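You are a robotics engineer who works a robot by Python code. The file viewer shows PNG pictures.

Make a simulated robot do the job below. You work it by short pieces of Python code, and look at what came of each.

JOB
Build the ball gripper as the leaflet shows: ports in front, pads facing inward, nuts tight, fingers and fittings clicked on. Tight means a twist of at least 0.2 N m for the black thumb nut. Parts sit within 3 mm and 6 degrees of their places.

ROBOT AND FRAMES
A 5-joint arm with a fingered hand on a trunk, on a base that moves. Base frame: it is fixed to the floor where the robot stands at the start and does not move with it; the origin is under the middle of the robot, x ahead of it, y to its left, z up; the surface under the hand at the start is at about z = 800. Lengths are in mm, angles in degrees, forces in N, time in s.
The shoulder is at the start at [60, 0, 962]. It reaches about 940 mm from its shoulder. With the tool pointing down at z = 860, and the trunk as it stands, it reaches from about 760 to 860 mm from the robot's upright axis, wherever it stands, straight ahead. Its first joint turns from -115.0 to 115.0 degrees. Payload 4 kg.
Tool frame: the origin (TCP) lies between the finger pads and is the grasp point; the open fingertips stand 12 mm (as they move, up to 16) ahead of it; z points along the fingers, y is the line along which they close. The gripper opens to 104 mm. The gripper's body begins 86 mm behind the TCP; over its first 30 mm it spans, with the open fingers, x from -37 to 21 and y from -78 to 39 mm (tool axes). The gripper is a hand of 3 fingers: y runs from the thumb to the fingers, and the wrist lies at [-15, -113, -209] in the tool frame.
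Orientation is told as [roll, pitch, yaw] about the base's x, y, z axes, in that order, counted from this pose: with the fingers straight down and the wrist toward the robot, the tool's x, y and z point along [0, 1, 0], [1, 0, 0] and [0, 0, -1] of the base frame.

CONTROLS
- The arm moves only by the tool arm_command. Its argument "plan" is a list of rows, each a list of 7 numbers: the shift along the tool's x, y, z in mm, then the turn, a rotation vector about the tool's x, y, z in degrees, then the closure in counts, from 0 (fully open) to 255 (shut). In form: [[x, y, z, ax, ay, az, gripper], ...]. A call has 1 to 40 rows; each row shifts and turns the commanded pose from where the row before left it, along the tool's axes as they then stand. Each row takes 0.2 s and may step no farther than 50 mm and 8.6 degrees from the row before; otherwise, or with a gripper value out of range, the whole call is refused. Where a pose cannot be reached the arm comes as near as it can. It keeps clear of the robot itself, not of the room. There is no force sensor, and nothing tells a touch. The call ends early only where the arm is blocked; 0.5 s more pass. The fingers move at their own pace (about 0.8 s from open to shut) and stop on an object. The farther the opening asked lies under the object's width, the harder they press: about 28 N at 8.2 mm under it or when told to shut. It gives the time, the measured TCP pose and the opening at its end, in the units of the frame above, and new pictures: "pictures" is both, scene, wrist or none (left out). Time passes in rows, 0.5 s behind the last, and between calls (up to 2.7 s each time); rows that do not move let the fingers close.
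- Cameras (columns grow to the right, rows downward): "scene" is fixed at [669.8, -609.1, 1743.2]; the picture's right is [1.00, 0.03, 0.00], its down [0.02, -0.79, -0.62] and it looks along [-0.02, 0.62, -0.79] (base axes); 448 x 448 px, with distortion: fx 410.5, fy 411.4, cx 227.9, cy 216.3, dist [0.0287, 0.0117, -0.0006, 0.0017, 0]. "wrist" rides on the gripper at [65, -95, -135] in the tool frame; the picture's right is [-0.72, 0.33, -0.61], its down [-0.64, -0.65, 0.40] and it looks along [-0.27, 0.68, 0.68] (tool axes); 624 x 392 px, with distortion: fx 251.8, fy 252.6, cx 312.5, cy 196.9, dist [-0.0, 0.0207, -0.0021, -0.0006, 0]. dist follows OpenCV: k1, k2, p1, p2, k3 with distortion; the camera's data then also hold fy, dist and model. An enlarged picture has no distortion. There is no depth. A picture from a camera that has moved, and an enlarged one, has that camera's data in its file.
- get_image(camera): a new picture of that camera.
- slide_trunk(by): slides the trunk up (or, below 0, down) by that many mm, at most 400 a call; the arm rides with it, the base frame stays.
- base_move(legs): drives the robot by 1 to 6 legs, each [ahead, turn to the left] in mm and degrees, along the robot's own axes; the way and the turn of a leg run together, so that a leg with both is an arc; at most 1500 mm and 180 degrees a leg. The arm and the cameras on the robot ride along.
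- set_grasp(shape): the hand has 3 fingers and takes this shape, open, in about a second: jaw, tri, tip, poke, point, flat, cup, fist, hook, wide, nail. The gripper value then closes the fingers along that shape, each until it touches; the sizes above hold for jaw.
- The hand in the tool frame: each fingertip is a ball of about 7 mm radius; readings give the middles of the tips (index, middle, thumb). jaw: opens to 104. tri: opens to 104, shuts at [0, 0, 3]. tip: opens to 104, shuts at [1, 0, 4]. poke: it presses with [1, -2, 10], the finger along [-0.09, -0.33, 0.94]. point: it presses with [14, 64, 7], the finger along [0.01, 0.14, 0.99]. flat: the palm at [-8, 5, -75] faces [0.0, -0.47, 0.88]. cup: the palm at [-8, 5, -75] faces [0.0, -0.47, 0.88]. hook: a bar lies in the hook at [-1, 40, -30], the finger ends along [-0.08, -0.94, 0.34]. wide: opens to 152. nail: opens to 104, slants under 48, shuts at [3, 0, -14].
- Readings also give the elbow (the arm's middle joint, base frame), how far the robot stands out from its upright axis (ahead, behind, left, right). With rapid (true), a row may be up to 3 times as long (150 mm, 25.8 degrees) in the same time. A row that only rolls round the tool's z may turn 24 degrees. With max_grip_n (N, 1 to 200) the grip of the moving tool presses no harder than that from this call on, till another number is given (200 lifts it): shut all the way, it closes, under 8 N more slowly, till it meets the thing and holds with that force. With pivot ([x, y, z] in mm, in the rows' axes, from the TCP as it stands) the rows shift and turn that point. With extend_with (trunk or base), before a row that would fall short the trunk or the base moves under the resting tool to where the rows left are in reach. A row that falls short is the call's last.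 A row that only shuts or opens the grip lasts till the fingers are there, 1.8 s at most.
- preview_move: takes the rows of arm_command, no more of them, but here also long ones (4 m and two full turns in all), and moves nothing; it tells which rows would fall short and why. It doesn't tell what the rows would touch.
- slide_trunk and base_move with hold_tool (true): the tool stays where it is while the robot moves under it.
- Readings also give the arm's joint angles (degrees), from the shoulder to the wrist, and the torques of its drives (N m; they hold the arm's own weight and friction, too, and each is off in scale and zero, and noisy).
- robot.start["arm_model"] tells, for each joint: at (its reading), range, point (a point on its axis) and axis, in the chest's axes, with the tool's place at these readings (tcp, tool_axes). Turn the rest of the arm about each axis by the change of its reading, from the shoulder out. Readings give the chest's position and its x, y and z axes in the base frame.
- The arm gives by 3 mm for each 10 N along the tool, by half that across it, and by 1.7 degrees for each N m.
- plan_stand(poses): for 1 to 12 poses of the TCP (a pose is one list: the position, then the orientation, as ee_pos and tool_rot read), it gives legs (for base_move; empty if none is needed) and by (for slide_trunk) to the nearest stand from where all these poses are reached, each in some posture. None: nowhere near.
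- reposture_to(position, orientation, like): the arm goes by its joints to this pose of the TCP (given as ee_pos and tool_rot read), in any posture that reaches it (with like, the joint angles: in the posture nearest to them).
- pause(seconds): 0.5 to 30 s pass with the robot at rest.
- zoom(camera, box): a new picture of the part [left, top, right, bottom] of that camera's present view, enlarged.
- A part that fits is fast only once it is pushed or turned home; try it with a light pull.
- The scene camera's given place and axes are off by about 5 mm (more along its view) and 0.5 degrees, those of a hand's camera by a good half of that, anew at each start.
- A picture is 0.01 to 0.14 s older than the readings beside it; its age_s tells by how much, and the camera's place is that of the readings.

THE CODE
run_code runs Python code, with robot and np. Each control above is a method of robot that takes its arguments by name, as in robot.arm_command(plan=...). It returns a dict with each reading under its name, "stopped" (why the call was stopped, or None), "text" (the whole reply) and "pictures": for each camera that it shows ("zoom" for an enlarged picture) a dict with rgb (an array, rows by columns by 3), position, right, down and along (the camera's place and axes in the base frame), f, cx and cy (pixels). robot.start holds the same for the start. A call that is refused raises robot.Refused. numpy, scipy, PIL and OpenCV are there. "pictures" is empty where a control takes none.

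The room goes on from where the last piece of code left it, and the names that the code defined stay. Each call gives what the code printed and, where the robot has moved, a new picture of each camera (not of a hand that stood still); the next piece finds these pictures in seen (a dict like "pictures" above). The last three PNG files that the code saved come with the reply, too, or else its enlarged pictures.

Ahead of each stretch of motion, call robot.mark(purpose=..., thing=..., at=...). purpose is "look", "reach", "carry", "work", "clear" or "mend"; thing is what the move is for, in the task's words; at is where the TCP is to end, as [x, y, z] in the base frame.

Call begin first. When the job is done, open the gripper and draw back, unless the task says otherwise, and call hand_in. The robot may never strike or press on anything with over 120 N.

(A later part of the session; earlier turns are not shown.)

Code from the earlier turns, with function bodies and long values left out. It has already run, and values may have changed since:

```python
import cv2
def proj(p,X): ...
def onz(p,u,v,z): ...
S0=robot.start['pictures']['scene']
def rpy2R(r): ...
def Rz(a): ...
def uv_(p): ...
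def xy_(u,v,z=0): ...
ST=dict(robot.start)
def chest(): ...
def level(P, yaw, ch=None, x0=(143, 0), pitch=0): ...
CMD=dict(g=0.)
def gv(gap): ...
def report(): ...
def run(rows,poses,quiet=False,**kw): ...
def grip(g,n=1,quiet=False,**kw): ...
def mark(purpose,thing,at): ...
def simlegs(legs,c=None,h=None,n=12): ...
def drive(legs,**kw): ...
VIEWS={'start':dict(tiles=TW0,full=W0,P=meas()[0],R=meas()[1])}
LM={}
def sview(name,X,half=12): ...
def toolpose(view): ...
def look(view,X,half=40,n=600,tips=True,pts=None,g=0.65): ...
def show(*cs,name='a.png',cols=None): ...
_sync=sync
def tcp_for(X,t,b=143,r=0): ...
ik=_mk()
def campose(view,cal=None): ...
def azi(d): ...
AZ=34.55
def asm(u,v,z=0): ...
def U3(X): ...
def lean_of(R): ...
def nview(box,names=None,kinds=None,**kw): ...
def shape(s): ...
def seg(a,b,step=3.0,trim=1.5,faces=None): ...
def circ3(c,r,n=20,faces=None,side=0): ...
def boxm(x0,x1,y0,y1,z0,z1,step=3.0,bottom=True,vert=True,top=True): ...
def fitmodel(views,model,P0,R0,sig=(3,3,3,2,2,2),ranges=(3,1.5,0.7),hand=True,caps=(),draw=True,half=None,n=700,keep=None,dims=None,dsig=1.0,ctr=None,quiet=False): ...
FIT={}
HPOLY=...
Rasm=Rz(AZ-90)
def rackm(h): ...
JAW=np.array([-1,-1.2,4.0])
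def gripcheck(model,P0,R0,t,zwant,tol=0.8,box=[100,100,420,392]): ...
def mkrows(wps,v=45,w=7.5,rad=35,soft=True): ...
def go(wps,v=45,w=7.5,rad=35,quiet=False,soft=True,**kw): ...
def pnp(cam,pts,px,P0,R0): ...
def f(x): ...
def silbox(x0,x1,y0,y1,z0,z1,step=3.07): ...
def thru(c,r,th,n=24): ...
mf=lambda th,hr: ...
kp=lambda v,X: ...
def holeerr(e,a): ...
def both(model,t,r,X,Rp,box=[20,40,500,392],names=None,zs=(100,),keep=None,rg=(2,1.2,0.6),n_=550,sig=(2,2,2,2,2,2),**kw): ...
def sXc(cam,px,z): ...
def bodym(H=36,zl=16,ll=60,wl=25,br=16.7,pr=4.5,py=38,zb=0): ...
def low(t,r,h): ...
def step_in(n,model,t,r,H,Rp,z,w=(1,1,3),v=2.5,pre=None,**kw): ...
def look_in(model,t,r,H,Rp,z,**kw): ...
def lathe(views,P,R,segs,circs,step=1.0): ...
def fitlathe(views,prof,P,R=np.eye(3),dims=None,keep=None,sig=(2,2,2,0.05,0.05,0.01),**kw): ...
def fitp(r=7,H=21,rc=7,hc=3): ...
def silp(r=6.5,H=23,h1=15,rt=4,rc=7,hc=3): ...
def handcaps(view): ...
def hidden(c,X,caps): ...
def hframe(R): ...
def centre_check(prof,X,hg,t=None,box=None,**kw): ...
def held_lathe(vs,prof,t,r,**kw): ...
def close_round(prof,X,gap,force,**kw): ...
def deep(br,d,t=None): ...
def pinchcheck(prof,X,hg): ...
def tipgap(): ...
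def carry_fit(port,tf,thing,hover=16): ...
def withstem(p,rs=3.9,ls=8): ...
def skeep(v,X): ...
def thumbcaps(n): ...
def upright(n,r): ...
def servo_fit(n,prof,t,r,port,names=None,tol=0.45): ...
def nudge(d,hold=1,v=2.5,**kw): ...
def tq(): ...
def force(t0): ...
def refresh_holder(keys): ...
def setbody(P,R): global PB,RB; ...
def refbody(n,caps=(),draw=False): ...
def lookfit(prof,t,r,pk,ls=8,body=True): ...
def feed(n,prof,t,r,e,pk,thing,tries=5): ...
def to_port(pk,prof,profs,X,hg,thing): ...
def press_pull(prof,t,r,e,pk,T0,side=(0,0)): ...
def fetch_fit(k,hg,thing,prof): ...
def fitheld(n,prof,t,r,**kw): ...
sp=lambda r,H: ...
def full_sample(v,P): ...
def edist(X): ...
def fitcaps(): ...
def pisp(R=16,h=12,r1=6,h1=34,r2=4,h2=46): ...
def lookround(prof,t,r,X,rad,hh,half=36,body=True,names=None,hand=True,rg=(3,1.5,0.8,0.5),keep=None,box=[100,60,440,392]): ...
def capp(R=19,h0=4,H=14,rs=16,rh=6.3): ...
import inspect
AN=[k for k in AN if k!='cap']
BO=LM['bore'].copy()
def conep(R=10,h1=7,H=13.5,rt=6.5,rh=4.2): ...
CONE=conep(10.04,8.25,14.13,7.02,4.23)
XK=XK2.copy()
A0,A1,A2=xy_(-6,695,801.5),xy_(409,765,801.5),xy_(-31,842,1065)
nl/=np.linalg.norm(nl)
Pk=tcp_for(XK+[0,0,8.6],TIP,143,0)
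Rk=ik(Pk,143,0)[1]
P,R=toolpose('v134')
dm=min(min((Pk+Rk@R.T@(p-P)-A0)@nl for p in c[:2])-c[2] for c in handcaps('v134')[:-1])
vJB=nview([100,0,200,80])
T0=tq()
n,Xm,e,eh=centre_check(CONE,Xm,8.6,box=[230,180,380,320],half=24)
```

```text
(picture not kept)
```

```python
grip(255,max_grip_n=7)
print(tipgap(),force(T0))
n=nview([230,180,380,320]);P,R=toolpose(n)
Xc,Rc=fitlathe([n],CONE,Xm,sig=(1.5,1.5,0.7,3,3,.01),ranges=(2.5,1.2,0.6),n=450,half=24)
tK,rK=R.T@(Xc-P),R.T@Rc;print(tK,rK[:,2])
```

```text
t 283.4 P [570.4 335.5 811.8] uv [ 47.16 660.07] P-cmd [ 0.97 -0.3  -0.06] rot err [ 0.12  0.06 -0.12] gap 17.8 tips [[-0.4, 16.1, 4.4], [-9.3, -4.2, -47.2], [-0.4, -17.5, 3.2]] stop None
33.6 [-1.66  2.7   1.28]
fit d [-0.13  0.91 -0.09 -0.2   0.02 -0.  ] sd [0.35 0.33 0.52 0.77 0.68 0.01] [('v139', 71, 67)] 
[ 0.28 -1.63 10.99] [ 0.    0.01 -1.  ]
at 283 s; pictures: scene, wrist, a.png
```

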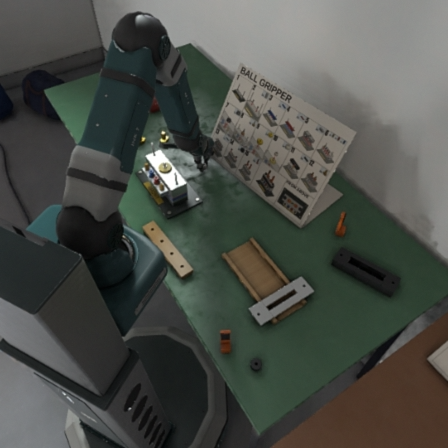

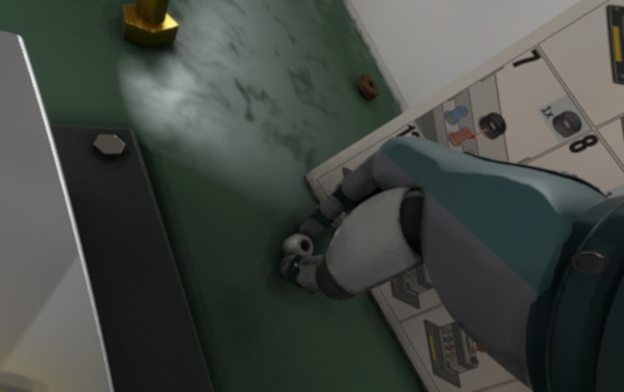

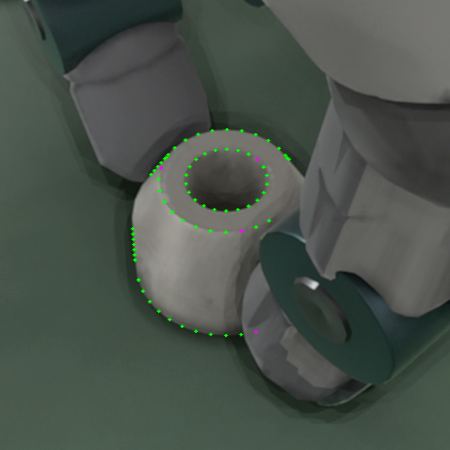

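```python
mark('carry','grey cone',tcp_for(BO+[0,0,12.3],tK,143,0))
rows,poses=mkrows([(CMD['P']+[0,0,7],)],v=3,soft=False)
run([[0,0,0,0,0,0,255]]+rows,[(np.r_[CMD['P'],143,0,255],CMD['R'])]+poses,max_grip_n=8)
print(tipgap())
n=nview([230,180,380,320]);P,R=toolpose(n)
Xc,Rc=fitlathe([n],CONE,P+R@tK,sig=(1.5,1.5,1.5,3,3,.01),ranges=(2.5,1.2,0.6),n=450,half=24)
print(R.T@(Xc-P),(R.T@Rc)[:,2])
```

```text
t 284.8 P [569.3 333.8 817.5] uv [ 47.94 658.2 ] P-cmd [-0.13 -2.   -1.36] rot err [-0.1   0.03 -0.02] gap 14.5 tips [[-0.4, 12.7, 4.3], [-7.6, -3.2, -57.0], [0.5, -15.3, 3.1]] stop None
28.0
fit d [-0.69 -0.09 -1.04  4.86 -1.16 -0.  ] sd [0.49 0.47 0.84 1.01 0.82 0.01] [('v140', 55, 51)] 
[ 0.89 -1.95 12.02] [-0.01 -0.09 -1.  ]
at 285 s; pictures: scene, wrist, a.png
```

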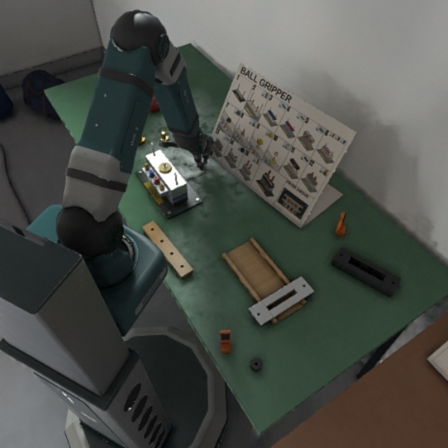

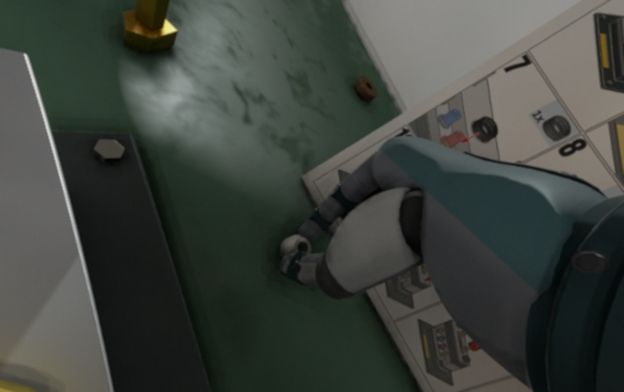

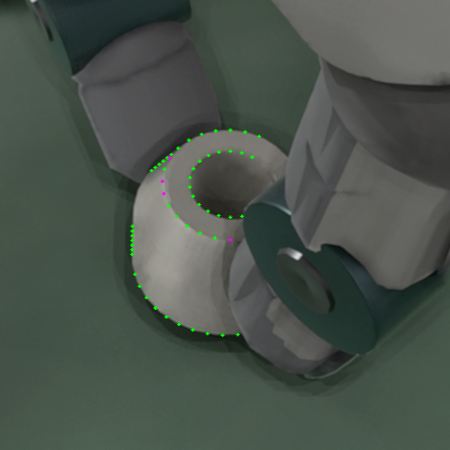

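```python
tK,rK=R.T@(Xc-P),R.T@Rc
br=upright(n,rK);print(br);br=np.array([143+(br[0]-143)*0.8,0])
Pe=tcp_for(BO+[0,0,32],tK,*br);P0=CMD['P'].copy()
go([(P0+xy_(0,-3,50),143,0),(xy_(54,610,932),*br),(Pe+xy_(-2,22,12),*br),(Pe,*br)],v=30)
n,tK,rK,e=lookround(CONE,tK,rK,BO+[0,0,32],10,14,half=28,body=False,box=[100,60,440,392])
print(tipgap())
sn='S'+n[1:]
RT,_=fitlathe([n,sn],([(3.95,-9,3.95,-2)],[]),BO+[0,0,26.3],sig=(1,1,.01,.01,.01,.01),ranges=(1.5,0.7),draw=False);print('rod',Rasm.T@(RT-BO))
```

```text
[147.96  -1.05]
t 287.4 P [467.3 246.2 925.2] uv [ 62.24 524.51] P-cmd [ 0.5  -0.63 -0.34] rot err [ 0.17  0.06 -0.32] gap 14.2 tips [[-0.4, 12.7, 4.3], [-8.0, -2.3, -59.0], [0.4, -14.0, 2.9]] stop None
resect [-0.52 -0.2  -0.15 -0.14  0.03  0.01] {'boltFL': 0.03, 'labFL': 0.05, 'labFR': 3.61, 'studL': 0.16, 'jawA': 0.12, 'jawB': 0.06}
fit d [ 0.34  0.   -1.56 -2.61  0.18 -0.  ] sd [0.11 0.17 0.18 1.09 0.61 0.01] [('v141', 53, 50), ('S141', 32, 25)] 
axis [-0.01  0.02  1.  ] t [ 0.55 -1.78 13.57]
v141 error u,v,z [-0.3  -0.32 -1.83]
26.7
fit d [ 0.28 -0.1   0.   -0.   -0.    0.  ] sd [0.12 0.24 0.01 0.01 0.01 0.01] [('v141', 7, 5), ('S141', 9, 7)] 
rod [ 0.24  0.17 26.3 ]
at 287 s; pictures: scene, wrist, a.png
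```

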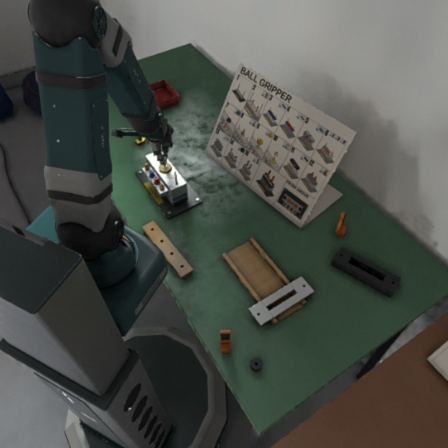

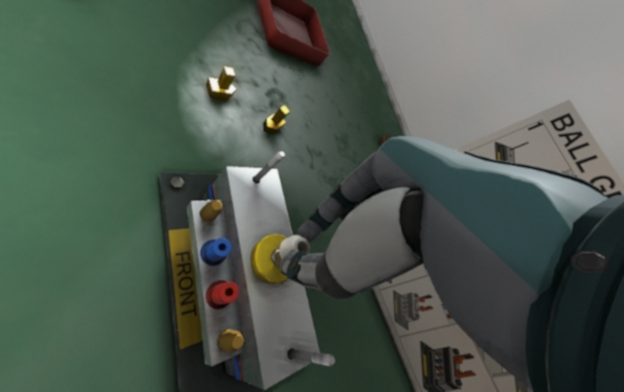

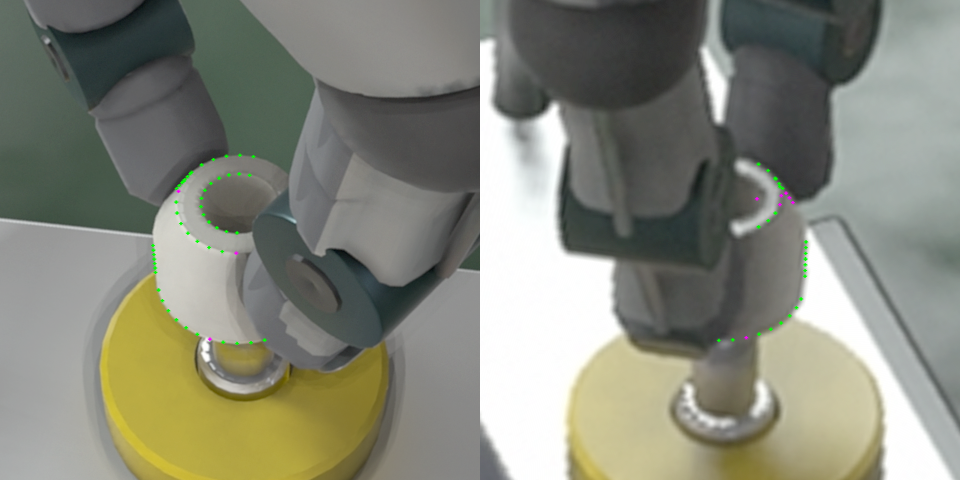

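```python
T0=tq();Q=CMD['P']+xy_(0.3,0.3,-16.5)
go([(Q+[0,0,14],),(Q,)],v=3.5,rad=1)
print(force(T0),tipgap())
n,tK,rK,e=lookround(CONE,tK,rK,BO+[0,0,12.3],10,14,half=28,body=False,box=[100,60,440,392])
a=[look(v,BO+[0,0,18],26,500,tips=False,pts=[BO+[0,0,26.3],BO+[0,0,12.3]]) for v in(n,'S'+n[1:])];show(*a,name='b.png')
```

```text
t 289.1 P [467.9 245.9 909.3] uv [ 62.83 524.83] P-cmd [ 0.68 -0.85  0.26] rot err [ 0.17  0.06 -0.26] gap 13.6 tips [[2.0, 11.7, 4.9], [-8.0, -2.3, -59.0], [0.4, -13.2, 2.2]] stop None
[-0.51 -0.37 -0.21] 24.9
resect [-0.45  0.19 -0.01 -0.07  0.04 -0.02] {'boltFL': 0.02, 'labFL': 0.06, 'labFR': 0.06, 'studL': 0.14, 'jawB': 0.07}
fit d [-0.04  0.39 -1.75 -2.8   1.07  0.  ] sd [0.12 0.18 0.21 1.11 0.69 0.01] [('v142', 53, 49), ('S142', 32, 24)] 
axis [-0.04  0.07  1.  ] t [ 0.66 -1.28 15.29]
v142 error u,v,z [-0.13 -0.14  0.26]
at 289 s; pictures: scene, wrist, a.png, b.png
```

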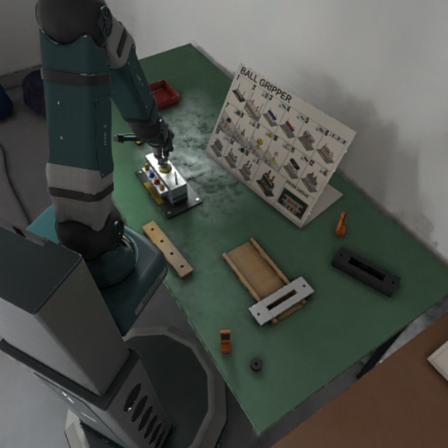

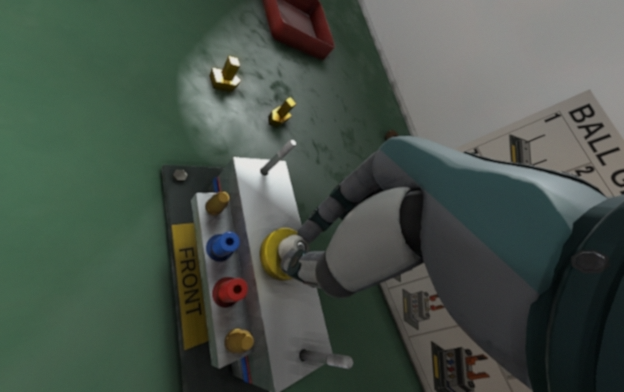

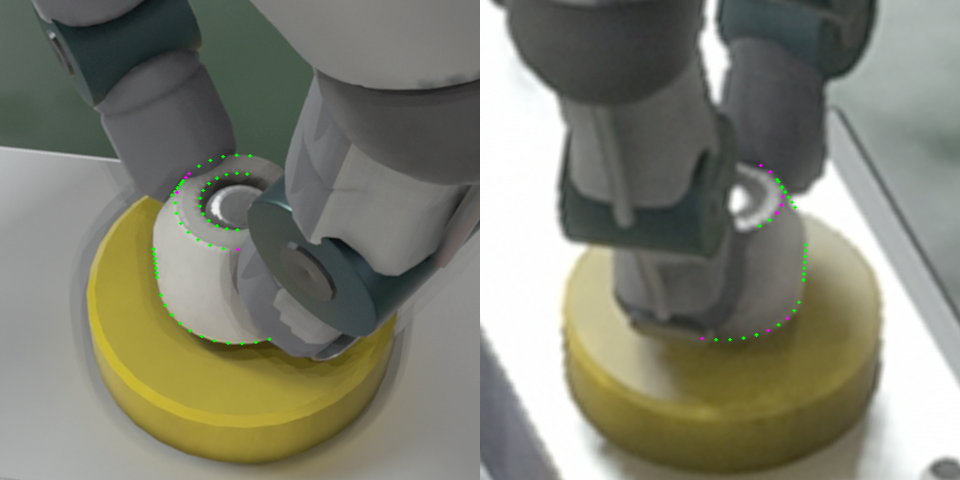

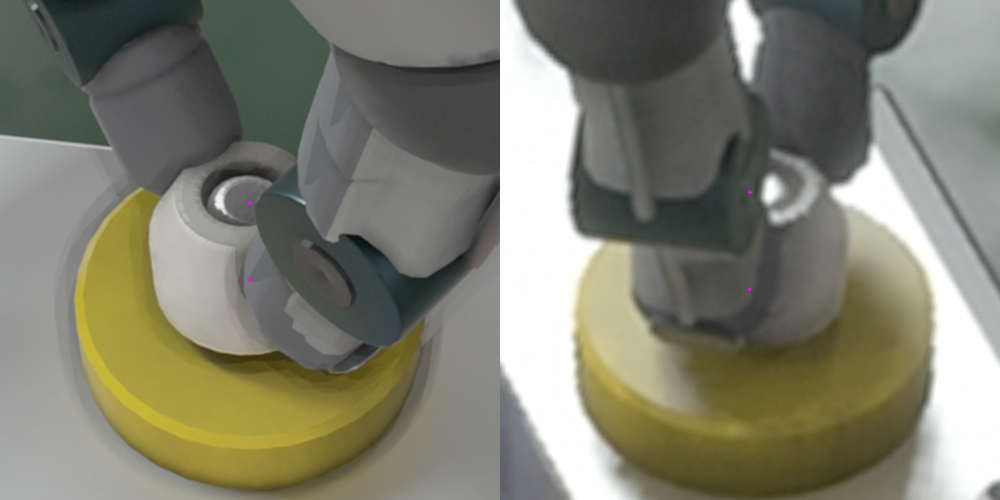

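```python
P0=CMD['P'].copy()
mark('clear','grey cone',P0+[0,0,55])
grip(gv(30),quiet=True)
go([(P0+[0,0,15],None,None,gv(34)),(P0+[0,0,55],143,0,gv(45))],v=25)
n=nview([100,60,440,392],AN);sn='S'+n[1:];sview(sn,[BO,BO+[0,0,25]],14)
Xc,Rc=fitlathe([n,sn],CONE,BO+[0,0,12.3],sig=(1,1,2,2,2,.01),ranges=(2,1,0.5),n=480,half=28)
print(Rasm.T@(Xc-BO),Rasm.T@Rc[:,2])
for px in((447,305),(268,447),(300,420),(447,447)):print(px,[U3(onz(S0,*px,z)).round() for z in(700,750,800)])
# which stored wrist pictures see the area right of the table's front corner
T=xy_(850,100,750);c=[]
for v in VIEWS:
    if v[0]=='v' and 'full' in VIEWS[v]:
        f=VIEWS[v]['full'];d=T-np.array(f['position']);zz=d@np.array(f['along'])
        if zz>0:
            uv=proj(f,T)
            if 0<uv[0]<624 and 0<uv[1]<392 and cv2.pointPolygonTest(HPOLY,(float(uv[0]),float(uv[1])),False)<0:c.append((v,uv.round()))
print(c)
```

```text
t 291.8 P [468.1 245.7 964.4] uv [ 63.11 524.88] P-cmd [ 0.88 -1.05  0.36] rot err [ 0.09 -0.02 -0.05] gap 44.5 tips [[0.0, 29.0, 4.2], [-8.8, -3.9, -46.9], [-0.3, -29.7, 3.6]] stop None
resect [-0.65  0.63 -0.03 -0.08  0.03  0.04] {'boltFL': 0.03, 'labFL': 0.07, 'labFR': 0.05, 'studL': 0.29, 'jawA': 0.13, 'jawB': 0.07}
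fit d [-0.18  0.18 -0.51 -0.47 -0.04  0.  ] sd [0.09 0.1  0.11 0.51 0.45 0.01] [('v143', 93, 90), ('S143', 91, 77)] 
[-0.25 -0.05 11.79] [-0.01  0.    1.  ]
(447, 305) [array([784., 992., 700.]), array([789., 955., 750.]), array([794., 917., 800.])]
(268, 447) [array([793., 371., 700.]), array([797., 363., 750.]), array([801., 355., 800.])]
(300, 420) [array([789., 467., 700.]), array([793., 454., 750.]), array([798., 442., 800.])]
(447, 447) [array([1012.,  708.,  700.]), array([1006.,  684.,  750.]), array([999., 660., 800.])]
[]
at 292 s; pictures: scene, wrist, a.png
```

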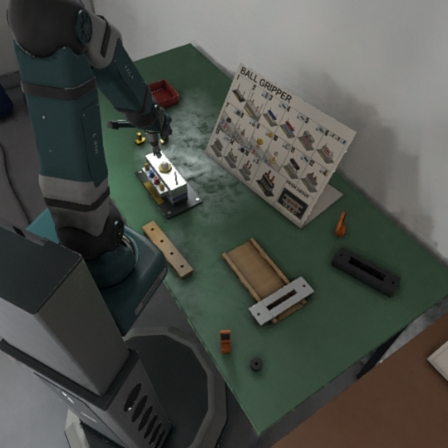

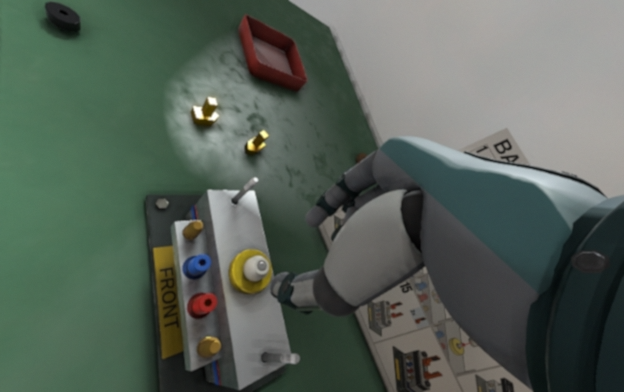

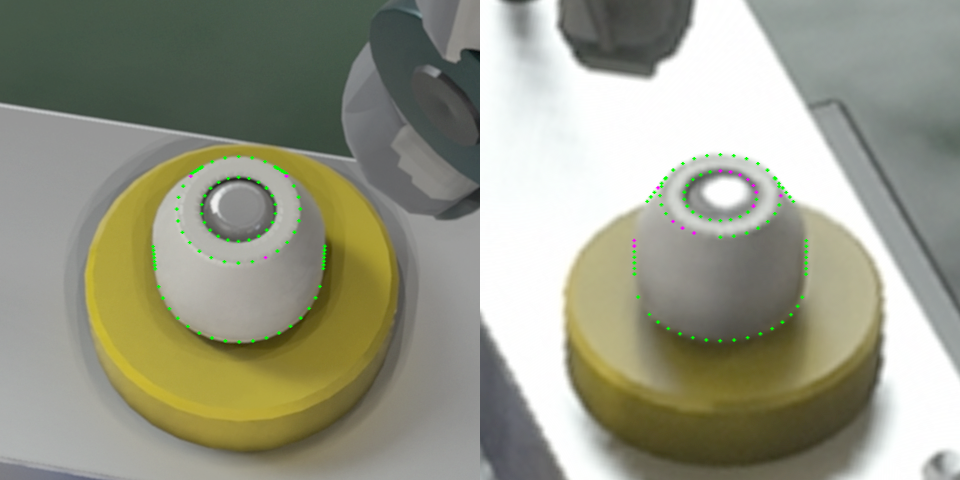

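```python
XB=(LM['blkL']+LM['blkR'])/2;d=LM['blkR']-LM['blkL'];RBk=Rz(azi(d));print(U3(XB),azi(d)-AZ+90)
sview('Sblk',[XB+RBk@[s*90,t*30,z] for s in(-1,1) for t in(-1,1) for z in(0,-26)],6)
def blkm(L=164,W=50,H=26,sl=44,sw=12,hr=3.5):return boxm(-L/2,L/2,-W/2,W/2,-H,0,step=3.07)+circ3((70,0,0),hr,14)+circ3((-70,0,0),hr,14)+boxm(-sl,sl,-sw,sw,-1,0,bottom=False,step=3.07)
c=look('Sblk',XB-[0,0,10],100,1000,tips=False,g=0.4);show(c,name='b.png')
c=[look(v,LM['jawB']-[0,0,22],32,450,tips=False) for v in('S',vJB,'v143')]+[look(v,LM['jawA']-[0,0,22],32,450,tips=False) for v in('S','v127','v143')];show(*c,cols=3,name='c.png')
```

```text
[606.94 807.54 828.11] 21.40139922975314
at 292 s; pictures: b.png, c.png
```

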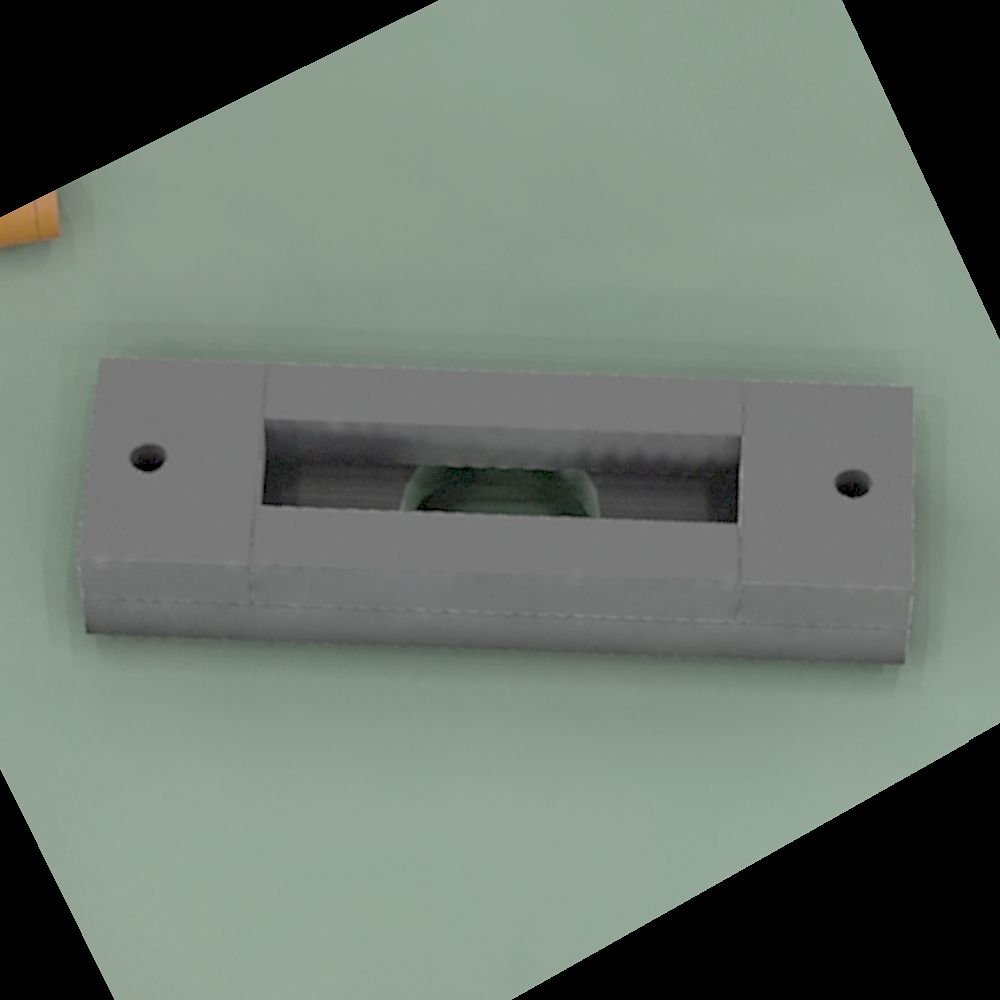

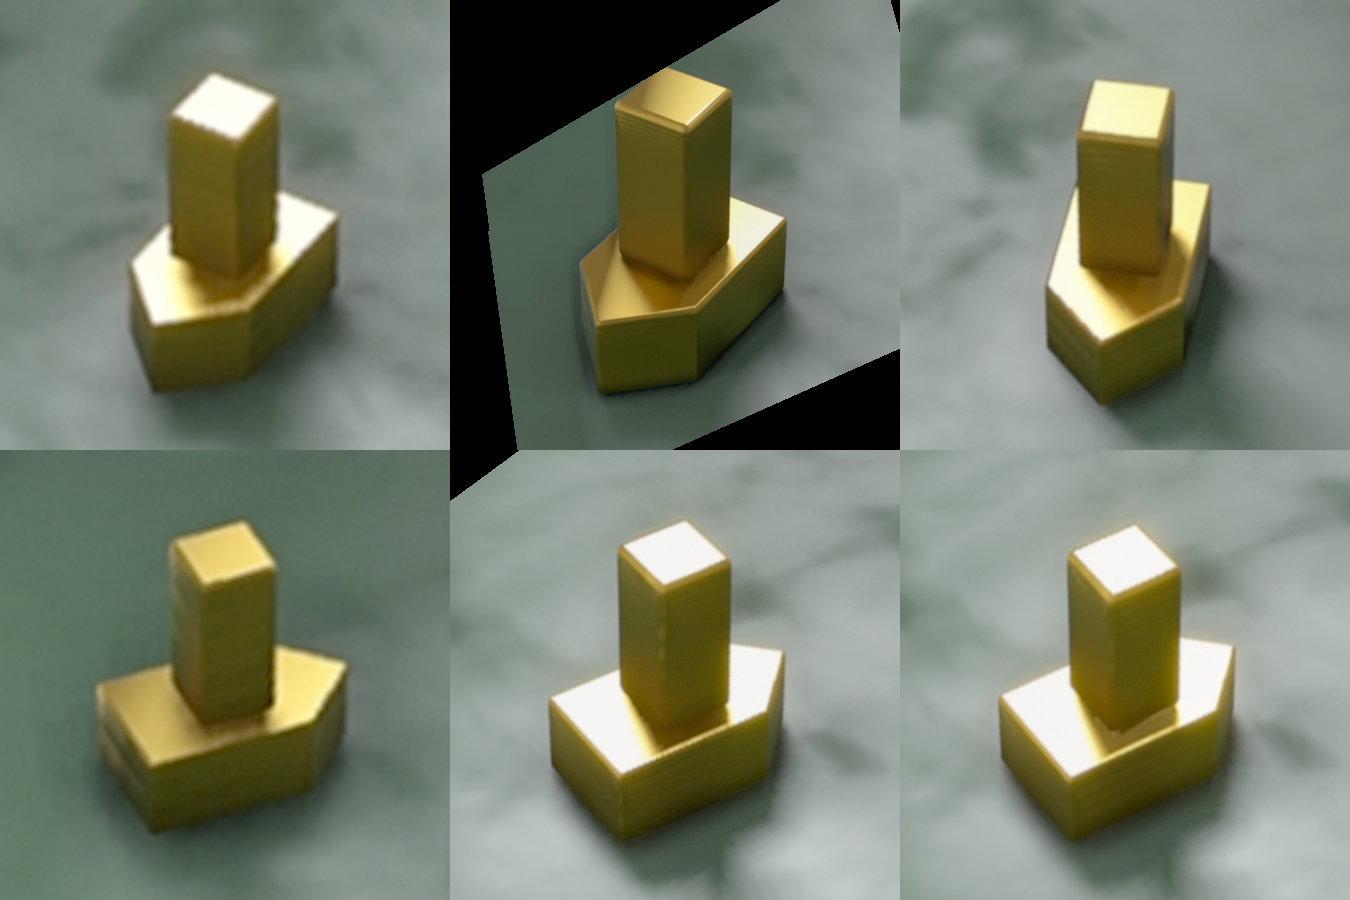

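```python
PBk,RBk=fitmodel(['Sblk'],blkm,XB,RBk,dims=[164,50,26,47,10.5,3.5],sig=(2,2,0.7,.05,.05,1),ranges=(2.5,1.2,0.6),hand=False,n=900);print(U3(PBk),azi(RBk[:,0])-AZ+90)
imB=FIT['ims'][0]
def prism(vs,z0,z1,step=2.03):
    out=[];N=len(vs);ns=[]
    for i in range(N):
        d=np.subtract(vs[(i+1)%N],vs[i]);ns.append(np.array([d[1],-d[0],0])/np.linalg.norm(d))
    for i in range(N):
        a,b=vs[i],vs[(i+1)%N]
        out+=seg((*a,z1),(*b,z1),step,trim=1.2)+seg((*a,z0),(*b,z0),step,trim=1.2,faces=[ns[i]])+seg((*a,z0),(*a,z1),step,trim=1.2,faces=[ns[i],ns[i-1]])
    return out
def jawm(back=16,sh=12,nose=21,w=10,hb=14,H=39.5,p=6):
    # origin: under the post, on the table; x toward the nose
    return prism([(-back,-w),(sh,-w),(nose,0),(sh,w),(-back,w)],0,hb)+[m for m in prism([(-p,-p),(p,-p),(p,p),(-p,p)],hb,H) if m[0][2]>hb+0.5]
def postcap(P,R):return [(P+R@[0,0,19],P+R@[0,0,35],7.5)]
def jawkeep(P,R):
    def k(v,X):
        c=campose(v)[0];h=hidden(c,P+X@R.T,postcap(P,R));return ~h|(X[:,2]>14.9)
    return k
JW={};ims=[]
for nm,th,vs in(('jawA',6,['S','v127','v143']),('jawB',-143,['S',vJB,'v143'])):
    P0=np.r_[LM[nm][:2],801];R0=Rz(AZ+th);k=jawkeep(P0,R0)
    P,R=fitmodel(vs,jawm,P0,R0,dims=[16,12,21,10,14,39.5,6],sig=(1.5,1.5,1,.05,.05,6),ranges=(3,2,1,0.5),hand=False,keep=k,n=400,dsig=2,half=30)
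    JW[nm]=(P,R);print(nm,U3(P),azi(R[:,0])-AZ);ims+=FIT['ims']
show(*ims,cols=3);show(imB,name='b.png')
```

```text
fit d [ 0.09 -0.21  0.03 -0.    0.    0.06] sd [0.24 0.38 0.62 0.05 0.05 0.05] [('Sblk', 294, 241)] [164.06  49.    27.06  47.25  10.68   3.53]
[607.17 807.49 828.14] 21.46634266000305
fit d [-0.08 -0.37  0.25 -0.01  0.01  0.17] sd [0.07 0.29 0.29 0.05 0.05 0.24] [('S', 140, 102), ('v127', 134, 105), ('v143', 133, 102)] [15.12 12.36 19.03  9.69 13.39 39.92  5.54]
jawA [-168.12  539.82  801.25] 6.17437268381282
fit d [ 0.14 -1.13  0.5  -0.    0.   -0.47] sd [0.04 0.14 0.14 0.05 0.05 0.2 ] [('S', 140, 122), ('v136', 135, 95), ('v143', 142, 111)] [15.15  9.26 19.23  9.83 13.09 39.46  5.59]
jawB [-129.68  609.38  801.5 ] -143.47321631562852
at 292 s; pictures: a.png, b.png
```

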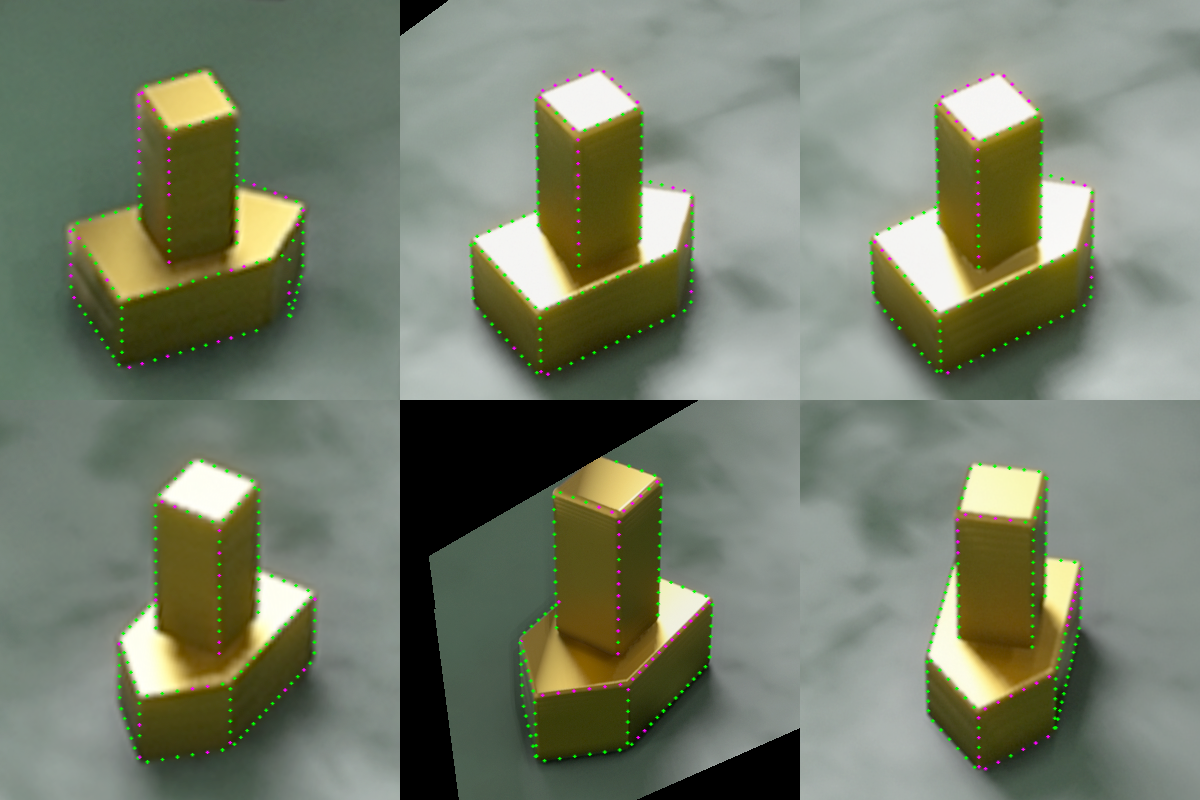

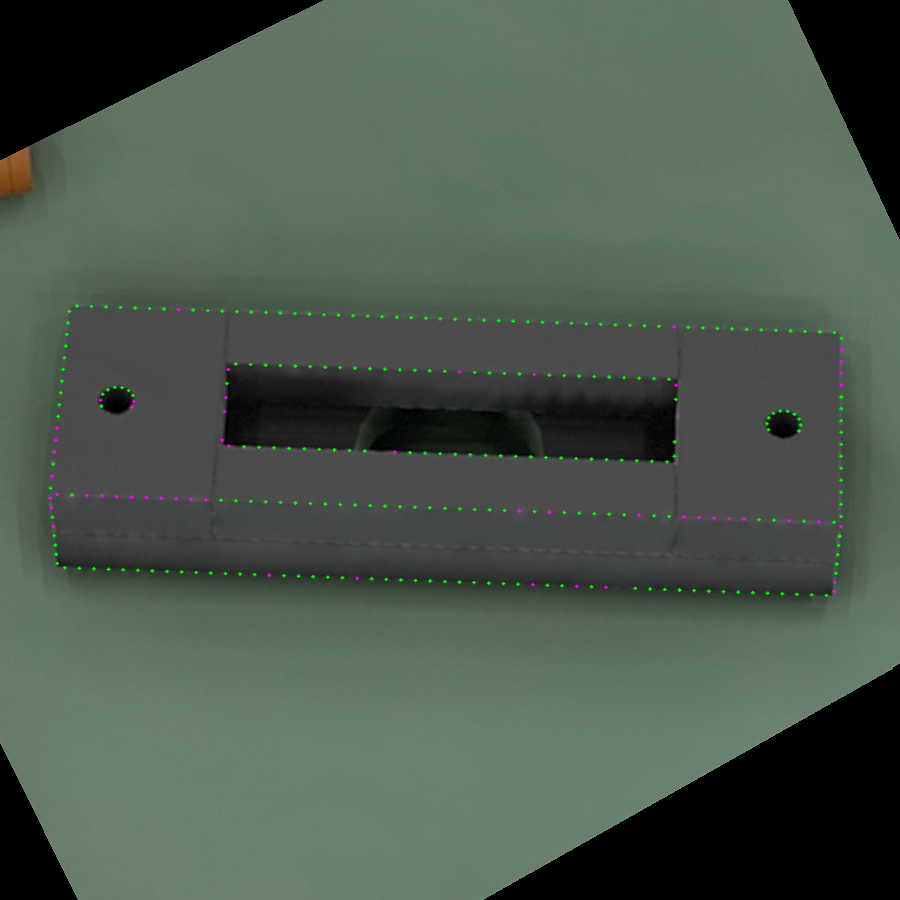

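```python
MK=blkm(164,49.6,26.6,47.25,10.65,3.5);MJ=jawm(15.2,9.3,19.3,9.85,13.3,39.6,5.6)
def handspheres(gap,shp):
    y=gap/2+7.5;C=[];t2=np.array([0,-y,2.5])
    C+=[(t2,t2+[0,-5,-8],7.6,'thumb'),(t2+[0,-8,-17],np.array([1,-y*0.6-24,-52.]),10.5,'thumb2')]
    for i,(x,xm) in enumerate(((6 if shp=='jaw' else 0,13),(-11,-12))):
        if i==0 or shp=='jaw':
            t=np.array([x,y,4.]);k=np.array([(x+xm)/2,y*0.6+30,-36]);C+=[(t,t+[0,5,-5],7.3,'tip%d'%i),(t+[0,9,-10],k,9,'fing%d'%i),(k,np.array([xm,48,-78.]),12,'prox%d'%i)]
        else:C+=[(np.array([-9,-4,-47.]),np.array([-11,20,-38.]),11,'curl'),(np.array([-11,20,-38.]),np.array([xm,48,-78.]),12,'curl')]
    C+=[(np.array([2,-40,-55.]),np.array([0,-50,-105.]),20,'thenar'),(np.array([-6,22,-100.]),np.array([-10,-50,-135.]),31,'palm'),(np.array([-15,-70,-150.]),np.array([-15,-113,-209.]),48,'wrist'),(np.array([64,-96,-135.]),np.array([64,-96,-136.]),20,'cam'),(np.array([64,-96,-140.]),np.array([0,-90,-170.]),12,'bracket')]
    S=[(a+(b-a)*t,r,nm) for a,b,r,nm in C for t in np.linspace(0,1,max(1,int(np.linalg.norm(b-a)/5)+1))]
    return np.array([s[0] for s in S]),np.array([s[1] for s in S]),[s[2] for s in S]
def dbox(X,P,R,h):d=np.abs((X-P)@R)-h;return np.linalg.norm(np.maximum(d,0),axis=1)+np.minimum(d.max(1),0)
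_ex=(A1-A0)/np.linalg.norm(A1-A0);_ey=np.cross(nl,_ex);_ey*=np.sign(_ey[2]);_Lw=np.linalg.norm(A1-A0);_Lh=(A2-A0)@_ey
OB={'table':(xy_(80,678,781),Rasm,np.array([700,325,20.])),'leaflet':(A0+_ex*_Lw/2+_ey*_Lh/2,np.c_[_ex,_ey,nl],np.array([_Lw/2,_Lh/2,2])),
 'stack':(asm(0,0,10),Rasm,np.array([82,25,36.5])),'ports':(asm(0,-38,28),Rasm,np.array([64,13,21.])),'studL':(asm(-70,0,50),Rasm,np.array([3,3,44.])),'studR':(asm(70,0,50),Rasm,np.array([3,3,44.])),
 'cone':(asm(0,0,55),Rasm,np.array([10,10,18.])),'wall':(xy_(0,1060,1200),Rasm,np.array([1500,20,1200.])),
 'fingA':(xy_(475,845,840),Rasm,np.array([15,15,40.])),'fingB':(xy_(586,390,840),Rasm,np.array([15,15,40.])),'cover':(xy_(557,575.6,811),Rasm,np.array([25,82,10.])),
 'jawA':(JW['jawA'][0]+[0,0,20],JW['jawA'][1],np.array([6,6,20.])),'jawB':(JW['jawB'][0]+[0,0,20],JW['jawB'][1],np.array([6,6,20.]))}
def clearance(poses,shp='tip',skip=(),extra=None,top=4,gap=None):
    out={}
    for P,R,g in poses:
        S,r,nm=handspheres(104*(1-g/255) if gap is None else gap,shp)
        if extra is not None:S=np.r_[S,extra];r=np.r_[r,np.zeros(len(extra))];nm=nm+['part']*len(extra)
        X=P+S@R.T
        for k,o in OB.items():
            if k in skip:continue
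            d=dbox(X,*o)-r;i=d.argmin()
            if k not in out or d[i]<out[k][0]:out[k]=(round(float(d[i]),1),nm[i])
    print('clearance',sorted(out.items(),key=lambda a:a[1][0])[:top]);return min(v[0] for v in out.values())
def pathclear(wps,shp='tip',v=15,**kw):
    rows,poses=mkrows(wps,v=v,w=4,rad=kw.pop('rad',35));return clearance([(o[:3],R,o[5]) for o,R in poses],shp,**kw)
class virtual:
    # pretend that the base has driven these legs
    def __init__(s,legs,dz=0):s.legs=legs;s.dz=dz
    def __enter__(s):
        s.st=dict(ST);s.cmd=dict(CMD);c,h=chest();c2,h2=simlegs(s.legs)[-1] if s.legs else (c,h);c2=c2+[0,0,s.dz]
        CMD['P']=c2+Rz(h2-h)@(CMD['P']-c);CMD['R']=Rz(h2-h)@CMD['R'];ST['chest position']=c2;ST['chest axes']=Rz(h2).T
    def __exit__(s,*a):ST.update(s.st);CMD.update(s.cmd)
def shaz(X,ch=None):
    c,h=ch or chest();d=np.asarray(X)-c-Rz(h)@[60,0,0];return round(azi(d)-AZ,1),round(np.hypot(d[0],d[1]))
for L in(-140,-170):
  with virtual([[L,0]]):
    Xg=PBk+[0,0,-12.5];br=level(Xg,azi(RBk[:,1]));Pg=tcp_for(Xg,JAW,*br);br=level(Pg,azi(RBk[:,1]));Pg=tcp_for(Xg,JAW,*br)
    print(L,uv_(chest()[0]),shaz(Pg),br,ik(Pg,*br)[0],lean_of(ik(Pg,*br)[1]))
    Rg_=ik(Pg,*br)[1];print('tip heights',[(Pg+Rg_@t)[2]-801.5 for t in([6,30,4],[-11,30,4],[0,-30,2.5])])
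    wp=[(xy_(330,545,965),143+(br[0]-143)*0.4,br[1]*0.4,gv(68)),(xy_(540,700,915),*br,gv(68)),(Pg+[0,0,60],*br,gv(68)),(Pg,*br,gv(68))]
    pathclear(wp,'jaw')
```

```text
-140 [462.59  73.71] (np.float64(-14.1), 703) [133.15 -45.08] [ 43.34  60.37  82.83 -10.05 -45.08] -31.100386767677797
tip heights [np.float64(10.525868842993873), np.float64(19.30703369555215), np.float64(14.909498905652981)]
clearance [('table', (3.7, 'tip0')), ('fingA', (36.6, 'prox0')), ('studR', (55.5, 'fing0')), ('cover', (62.0, 'cam'))]
-170 [477.75  47.83] (np.float64(-12.5), 725) [134.21 -42.89] [ 41.83  63.27  75.58  -4.64 -42.89] -29.19651270229974
tip heights [np.float64(10.72699691464652), np.float64(19.019707890374775), np.float64(14.963263739318336)]
clearance [('table', (3.9, 'tip0')), ('fingA', (38.6, 'prox0')), ('cover', (66.0, 'cam')), ('studR', (71.2, 'fing0'))]
at 292 s; pictures: none, as the robot has not moved
```

```python
Xg=PBk+[0,0,-12.3]
mark('reach','black block',Xg)
drive([[-140,0]]);shape('jaw')
br=level(Xg,azi(RBk[:,1]));Pg=tcp_for(Xg,JAW,*br);br=level(Pg,azi(RBk[:,1]));Pg=tcp_for(Xg,JAW,*br);print(br,CMD['g'])
wp=[(xy_(330,545,965),143+(br[0]-143)*0.4,br[1]*0.4,gv(85)),(xy_(545,705,915),*br,gv(70)),(Pg+[0,0,62],*br,gv(68)),(Pg+[0,0,30],*br,gv(68))]
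if pathclear(wp,'jaw')>15:
    go(wp,v=45,max_grip_n=28)
    n=nview([60,60,440,392]);sn='S'+n[1:];sview(sn,[PBk+RBk@[s*90,t*30,z] for s in(-1,1) for t in(-1,1) for z in(0,-26)],6)
    P1,R1=fitmodel([n],MK,PBk,RBk,sig=(3,3,2,.3,.3,1),ranges=(4,2,1,0.6),n=700);print(Rasm.T@(P1-PBk),azi(R1[:,0])-azi(RBk[:,0]))
    show(FIT['ims'][0],look(sn,PBk,100,700,pts=[P1]))
```

```text
base [459.06  75.1 ] 1132.4 heading 30.24
t 293.4 P [409.6 120.1 966. ] uv [133.38 405.47] P-cmd [0. 0. 0.] rot err [ 61.47 169.17   0.01] gap 44.5 tips [[0.0, 29.0, 4.2], [-8.8, -3.9, -46.9], [-0.3, -29.7, 3.6]] stop None
[133.04 -45.3 ] 0.0
clearance [('table', (33.9, 'tip0')), ('studR', (40.8, 'tip1')), ('fingA', (44.2, 'prox0')), ('ports', (70.8, 'tip0'))]
t 298.5 P [1010.4  -37.1  847.4] uv [603.58 811.16] P-cmd [ 2.74  2.4  -1.34] rot err [119.17 133.84  14.71] gap 69.5 tips [[6.1, 41.4, 4.0], [-11.0, 40.4, 4.2], [-0.4, -41.3, 3.1]] stop None
fit d [-0.61  1.09  0.23  0.02  0.02 -0.32] sd [0.34 1.01 1.1  0.28 0.29 0.38] [('v144', 44, 34)] 
[-1.25  0.12  0.23] -0.3216839664883011
at 298 s; pictures: scene, wrist, a.png
```

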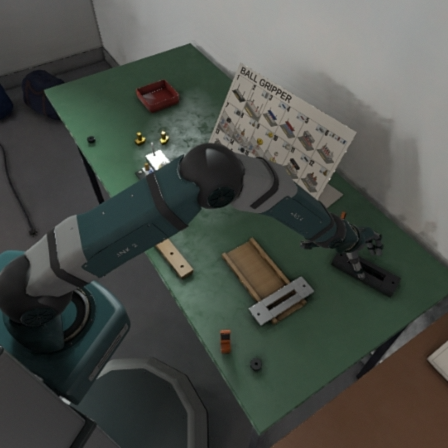

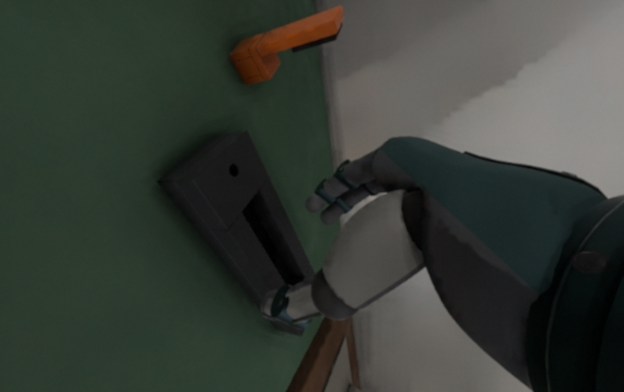

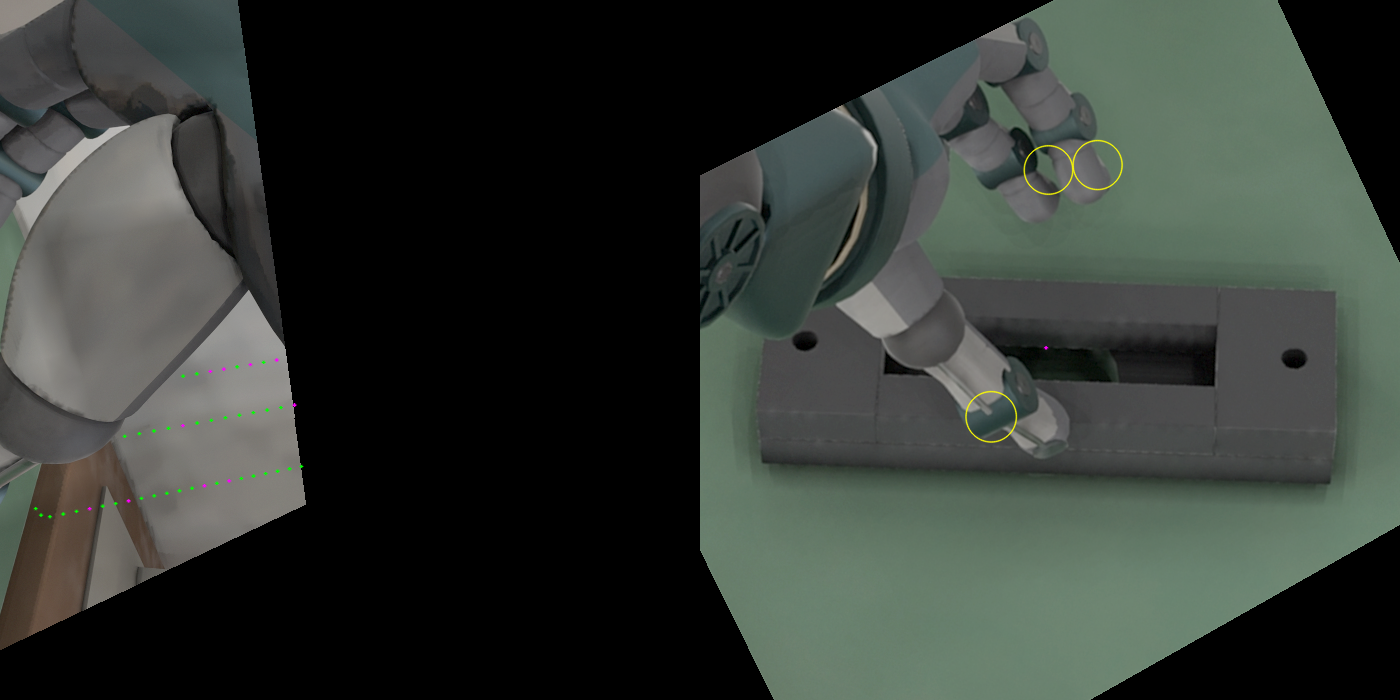

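```python
import types,dis
used={}
def gl(co):
    s={i.argval for i in dis.get_instructions(co) if i.opname=='LOAD_GLOBAL'}
    for c_ in co.co_consts:
        if isinstance(c_,types.CodeType):s|=gl(c_)
    return s
for k_,f_ in list(globals().items()):
    if isinstance(f_,types.FunctionType) and f_.__globals__ is globals():
        for g_ in gl(f_.__code__):
            if g_ in globals() and not callable(globals()[g_]) and not isinstance(globals()[g_],types.ModuleType):used.setdefault(g_,[]).append(k_)
print({k_:v_[:4] for k_,v_ in used.items()})
```

```text
{'robot': ['zoomp', 'run', 'mark', 'drive'], 'R0': ['rpy2R', 'R2rpy'], 'JA': ['fk_chest'], 'q0': ['fk_chest'], 'Rt0': ['fk_chest'], 'Pt0': ['fk_chest'], 'JP': ['fk_chest'], 'V_': ['uv_', 'xy_', 'fitcirc', 'fitshape'], 'U_': ['uv_', 'xy_', 'fitcirc', 'fitshape'], 'LOG': ['upd'], 'ST': ['upd', 'chest', 'meas', 'qnow'], 'JI': ['qnow', 'tq'], 'QL': ['ik', '_mk'], 'CMD': ['fit_or', 'mkrows', 'report', 'run'], 'OFFS': ['sync', 'note_off', 'off'], 'AZ': ['showlegs', 'drive', 'err', 'plan_legs'], 'VIEWS': ['wview', 'addobs', 'dojobs', 'campose'], 'OBS': ['addobs', 'ba', 'addpx', 'lmz'], 'jobs': ['J', 'dojobs', 'JL'], 'CAL': ['campose', 'ba', 'toolpose', 'resect'], 'MR': ['campose', 'fuse'], 'MT': ['campose', 'fuse'], 'LM': ['ba', 'JL', 'resect', 'setasm'], 'EXTRA': ['ba', 'addtip'], 'S0': ['sview'], 'FI': ['showf', 'resect', '_feat', '_feat2'], 'B': ['sX'], 'ASM': ['asm', 'setasm', 'refbody'], 'BASEF': ['resect'], 'NV': ['nview', 'refresh_holder'], 'HEX': ['_feat'], 'HPOLY': ['hidden'], 'FIT': ['fitmodel', 'pinchcheck'], 'Rasm': ['perr', 'goal', 'lookfit', 'force'], 'FULL': ['both'], 'TIP': ['centre_check', 'deep'], 'SMALL': ['centre_check', 'close_round', 'pinchcheck'], 'DONE': ['lookfit', '_lookfit', 'fitcaps'], 'FITG':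 ['refresh_holder'], 'FP': ['refresh_holder', 'fetch_fit'], 'SIL': ['refresh_holder'], 'TF': ['fetch_fit'], 'brF': ['fetch_fit'], 'PB': ['setbody', 'refbody'], 'RB': ['setbody', 'refbody'], 'MBD': ['refbody'], 'ed': ['edist'], 'Pm': ['edist'], 'AN': ['lookround'], 'OB': ['clearance']}
at 298 s; pictures: none, as the robot has not moved
```

```python
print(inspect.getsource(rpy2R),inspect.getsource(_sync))
R0=np.array([[0,1,0],[1,0,0],[0,0,-1.]]).T
report()
n=nview([60,60,440,392]);sn='S'+n[1:];sview(sn,[PBk+RBk@[s*90,t*30,z] for s in(-1,1) for t in(-1,1) for z in(0,-26)],6)
P1,R1=fitmodel([n],MK,PBk,RBk,sig=(3,3,2,.3,.3,1),ranges=(4,2,1,0.6),n=700);print(Rasm.T@(P1-PBk),azi(R1[:,0])-azi(RBk[:,0]))
show(FIT['ims'][0],look(sn,PBk,100,700,pts=[P1]))
```

```text
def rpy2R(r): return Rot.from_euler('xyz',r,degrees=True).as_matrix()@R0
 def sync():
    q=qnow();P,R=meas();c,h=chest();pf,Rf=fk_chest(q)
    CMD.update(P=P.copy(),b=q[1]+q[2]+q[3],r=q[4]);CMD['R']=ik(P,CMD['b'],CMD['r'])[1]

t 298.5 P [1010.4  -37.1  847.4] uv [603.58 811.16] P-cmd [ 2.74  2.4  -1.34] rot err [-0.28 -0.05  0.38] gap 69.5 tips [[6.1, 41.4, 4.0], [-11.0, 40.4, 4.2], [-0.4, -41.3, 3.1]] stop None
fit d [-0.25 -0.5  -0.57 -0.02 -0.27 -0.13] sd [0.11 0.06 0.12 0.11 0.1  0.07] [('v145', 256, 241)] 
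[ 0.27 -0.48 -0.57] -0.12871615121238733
at 298 s; pictures: a.png
```

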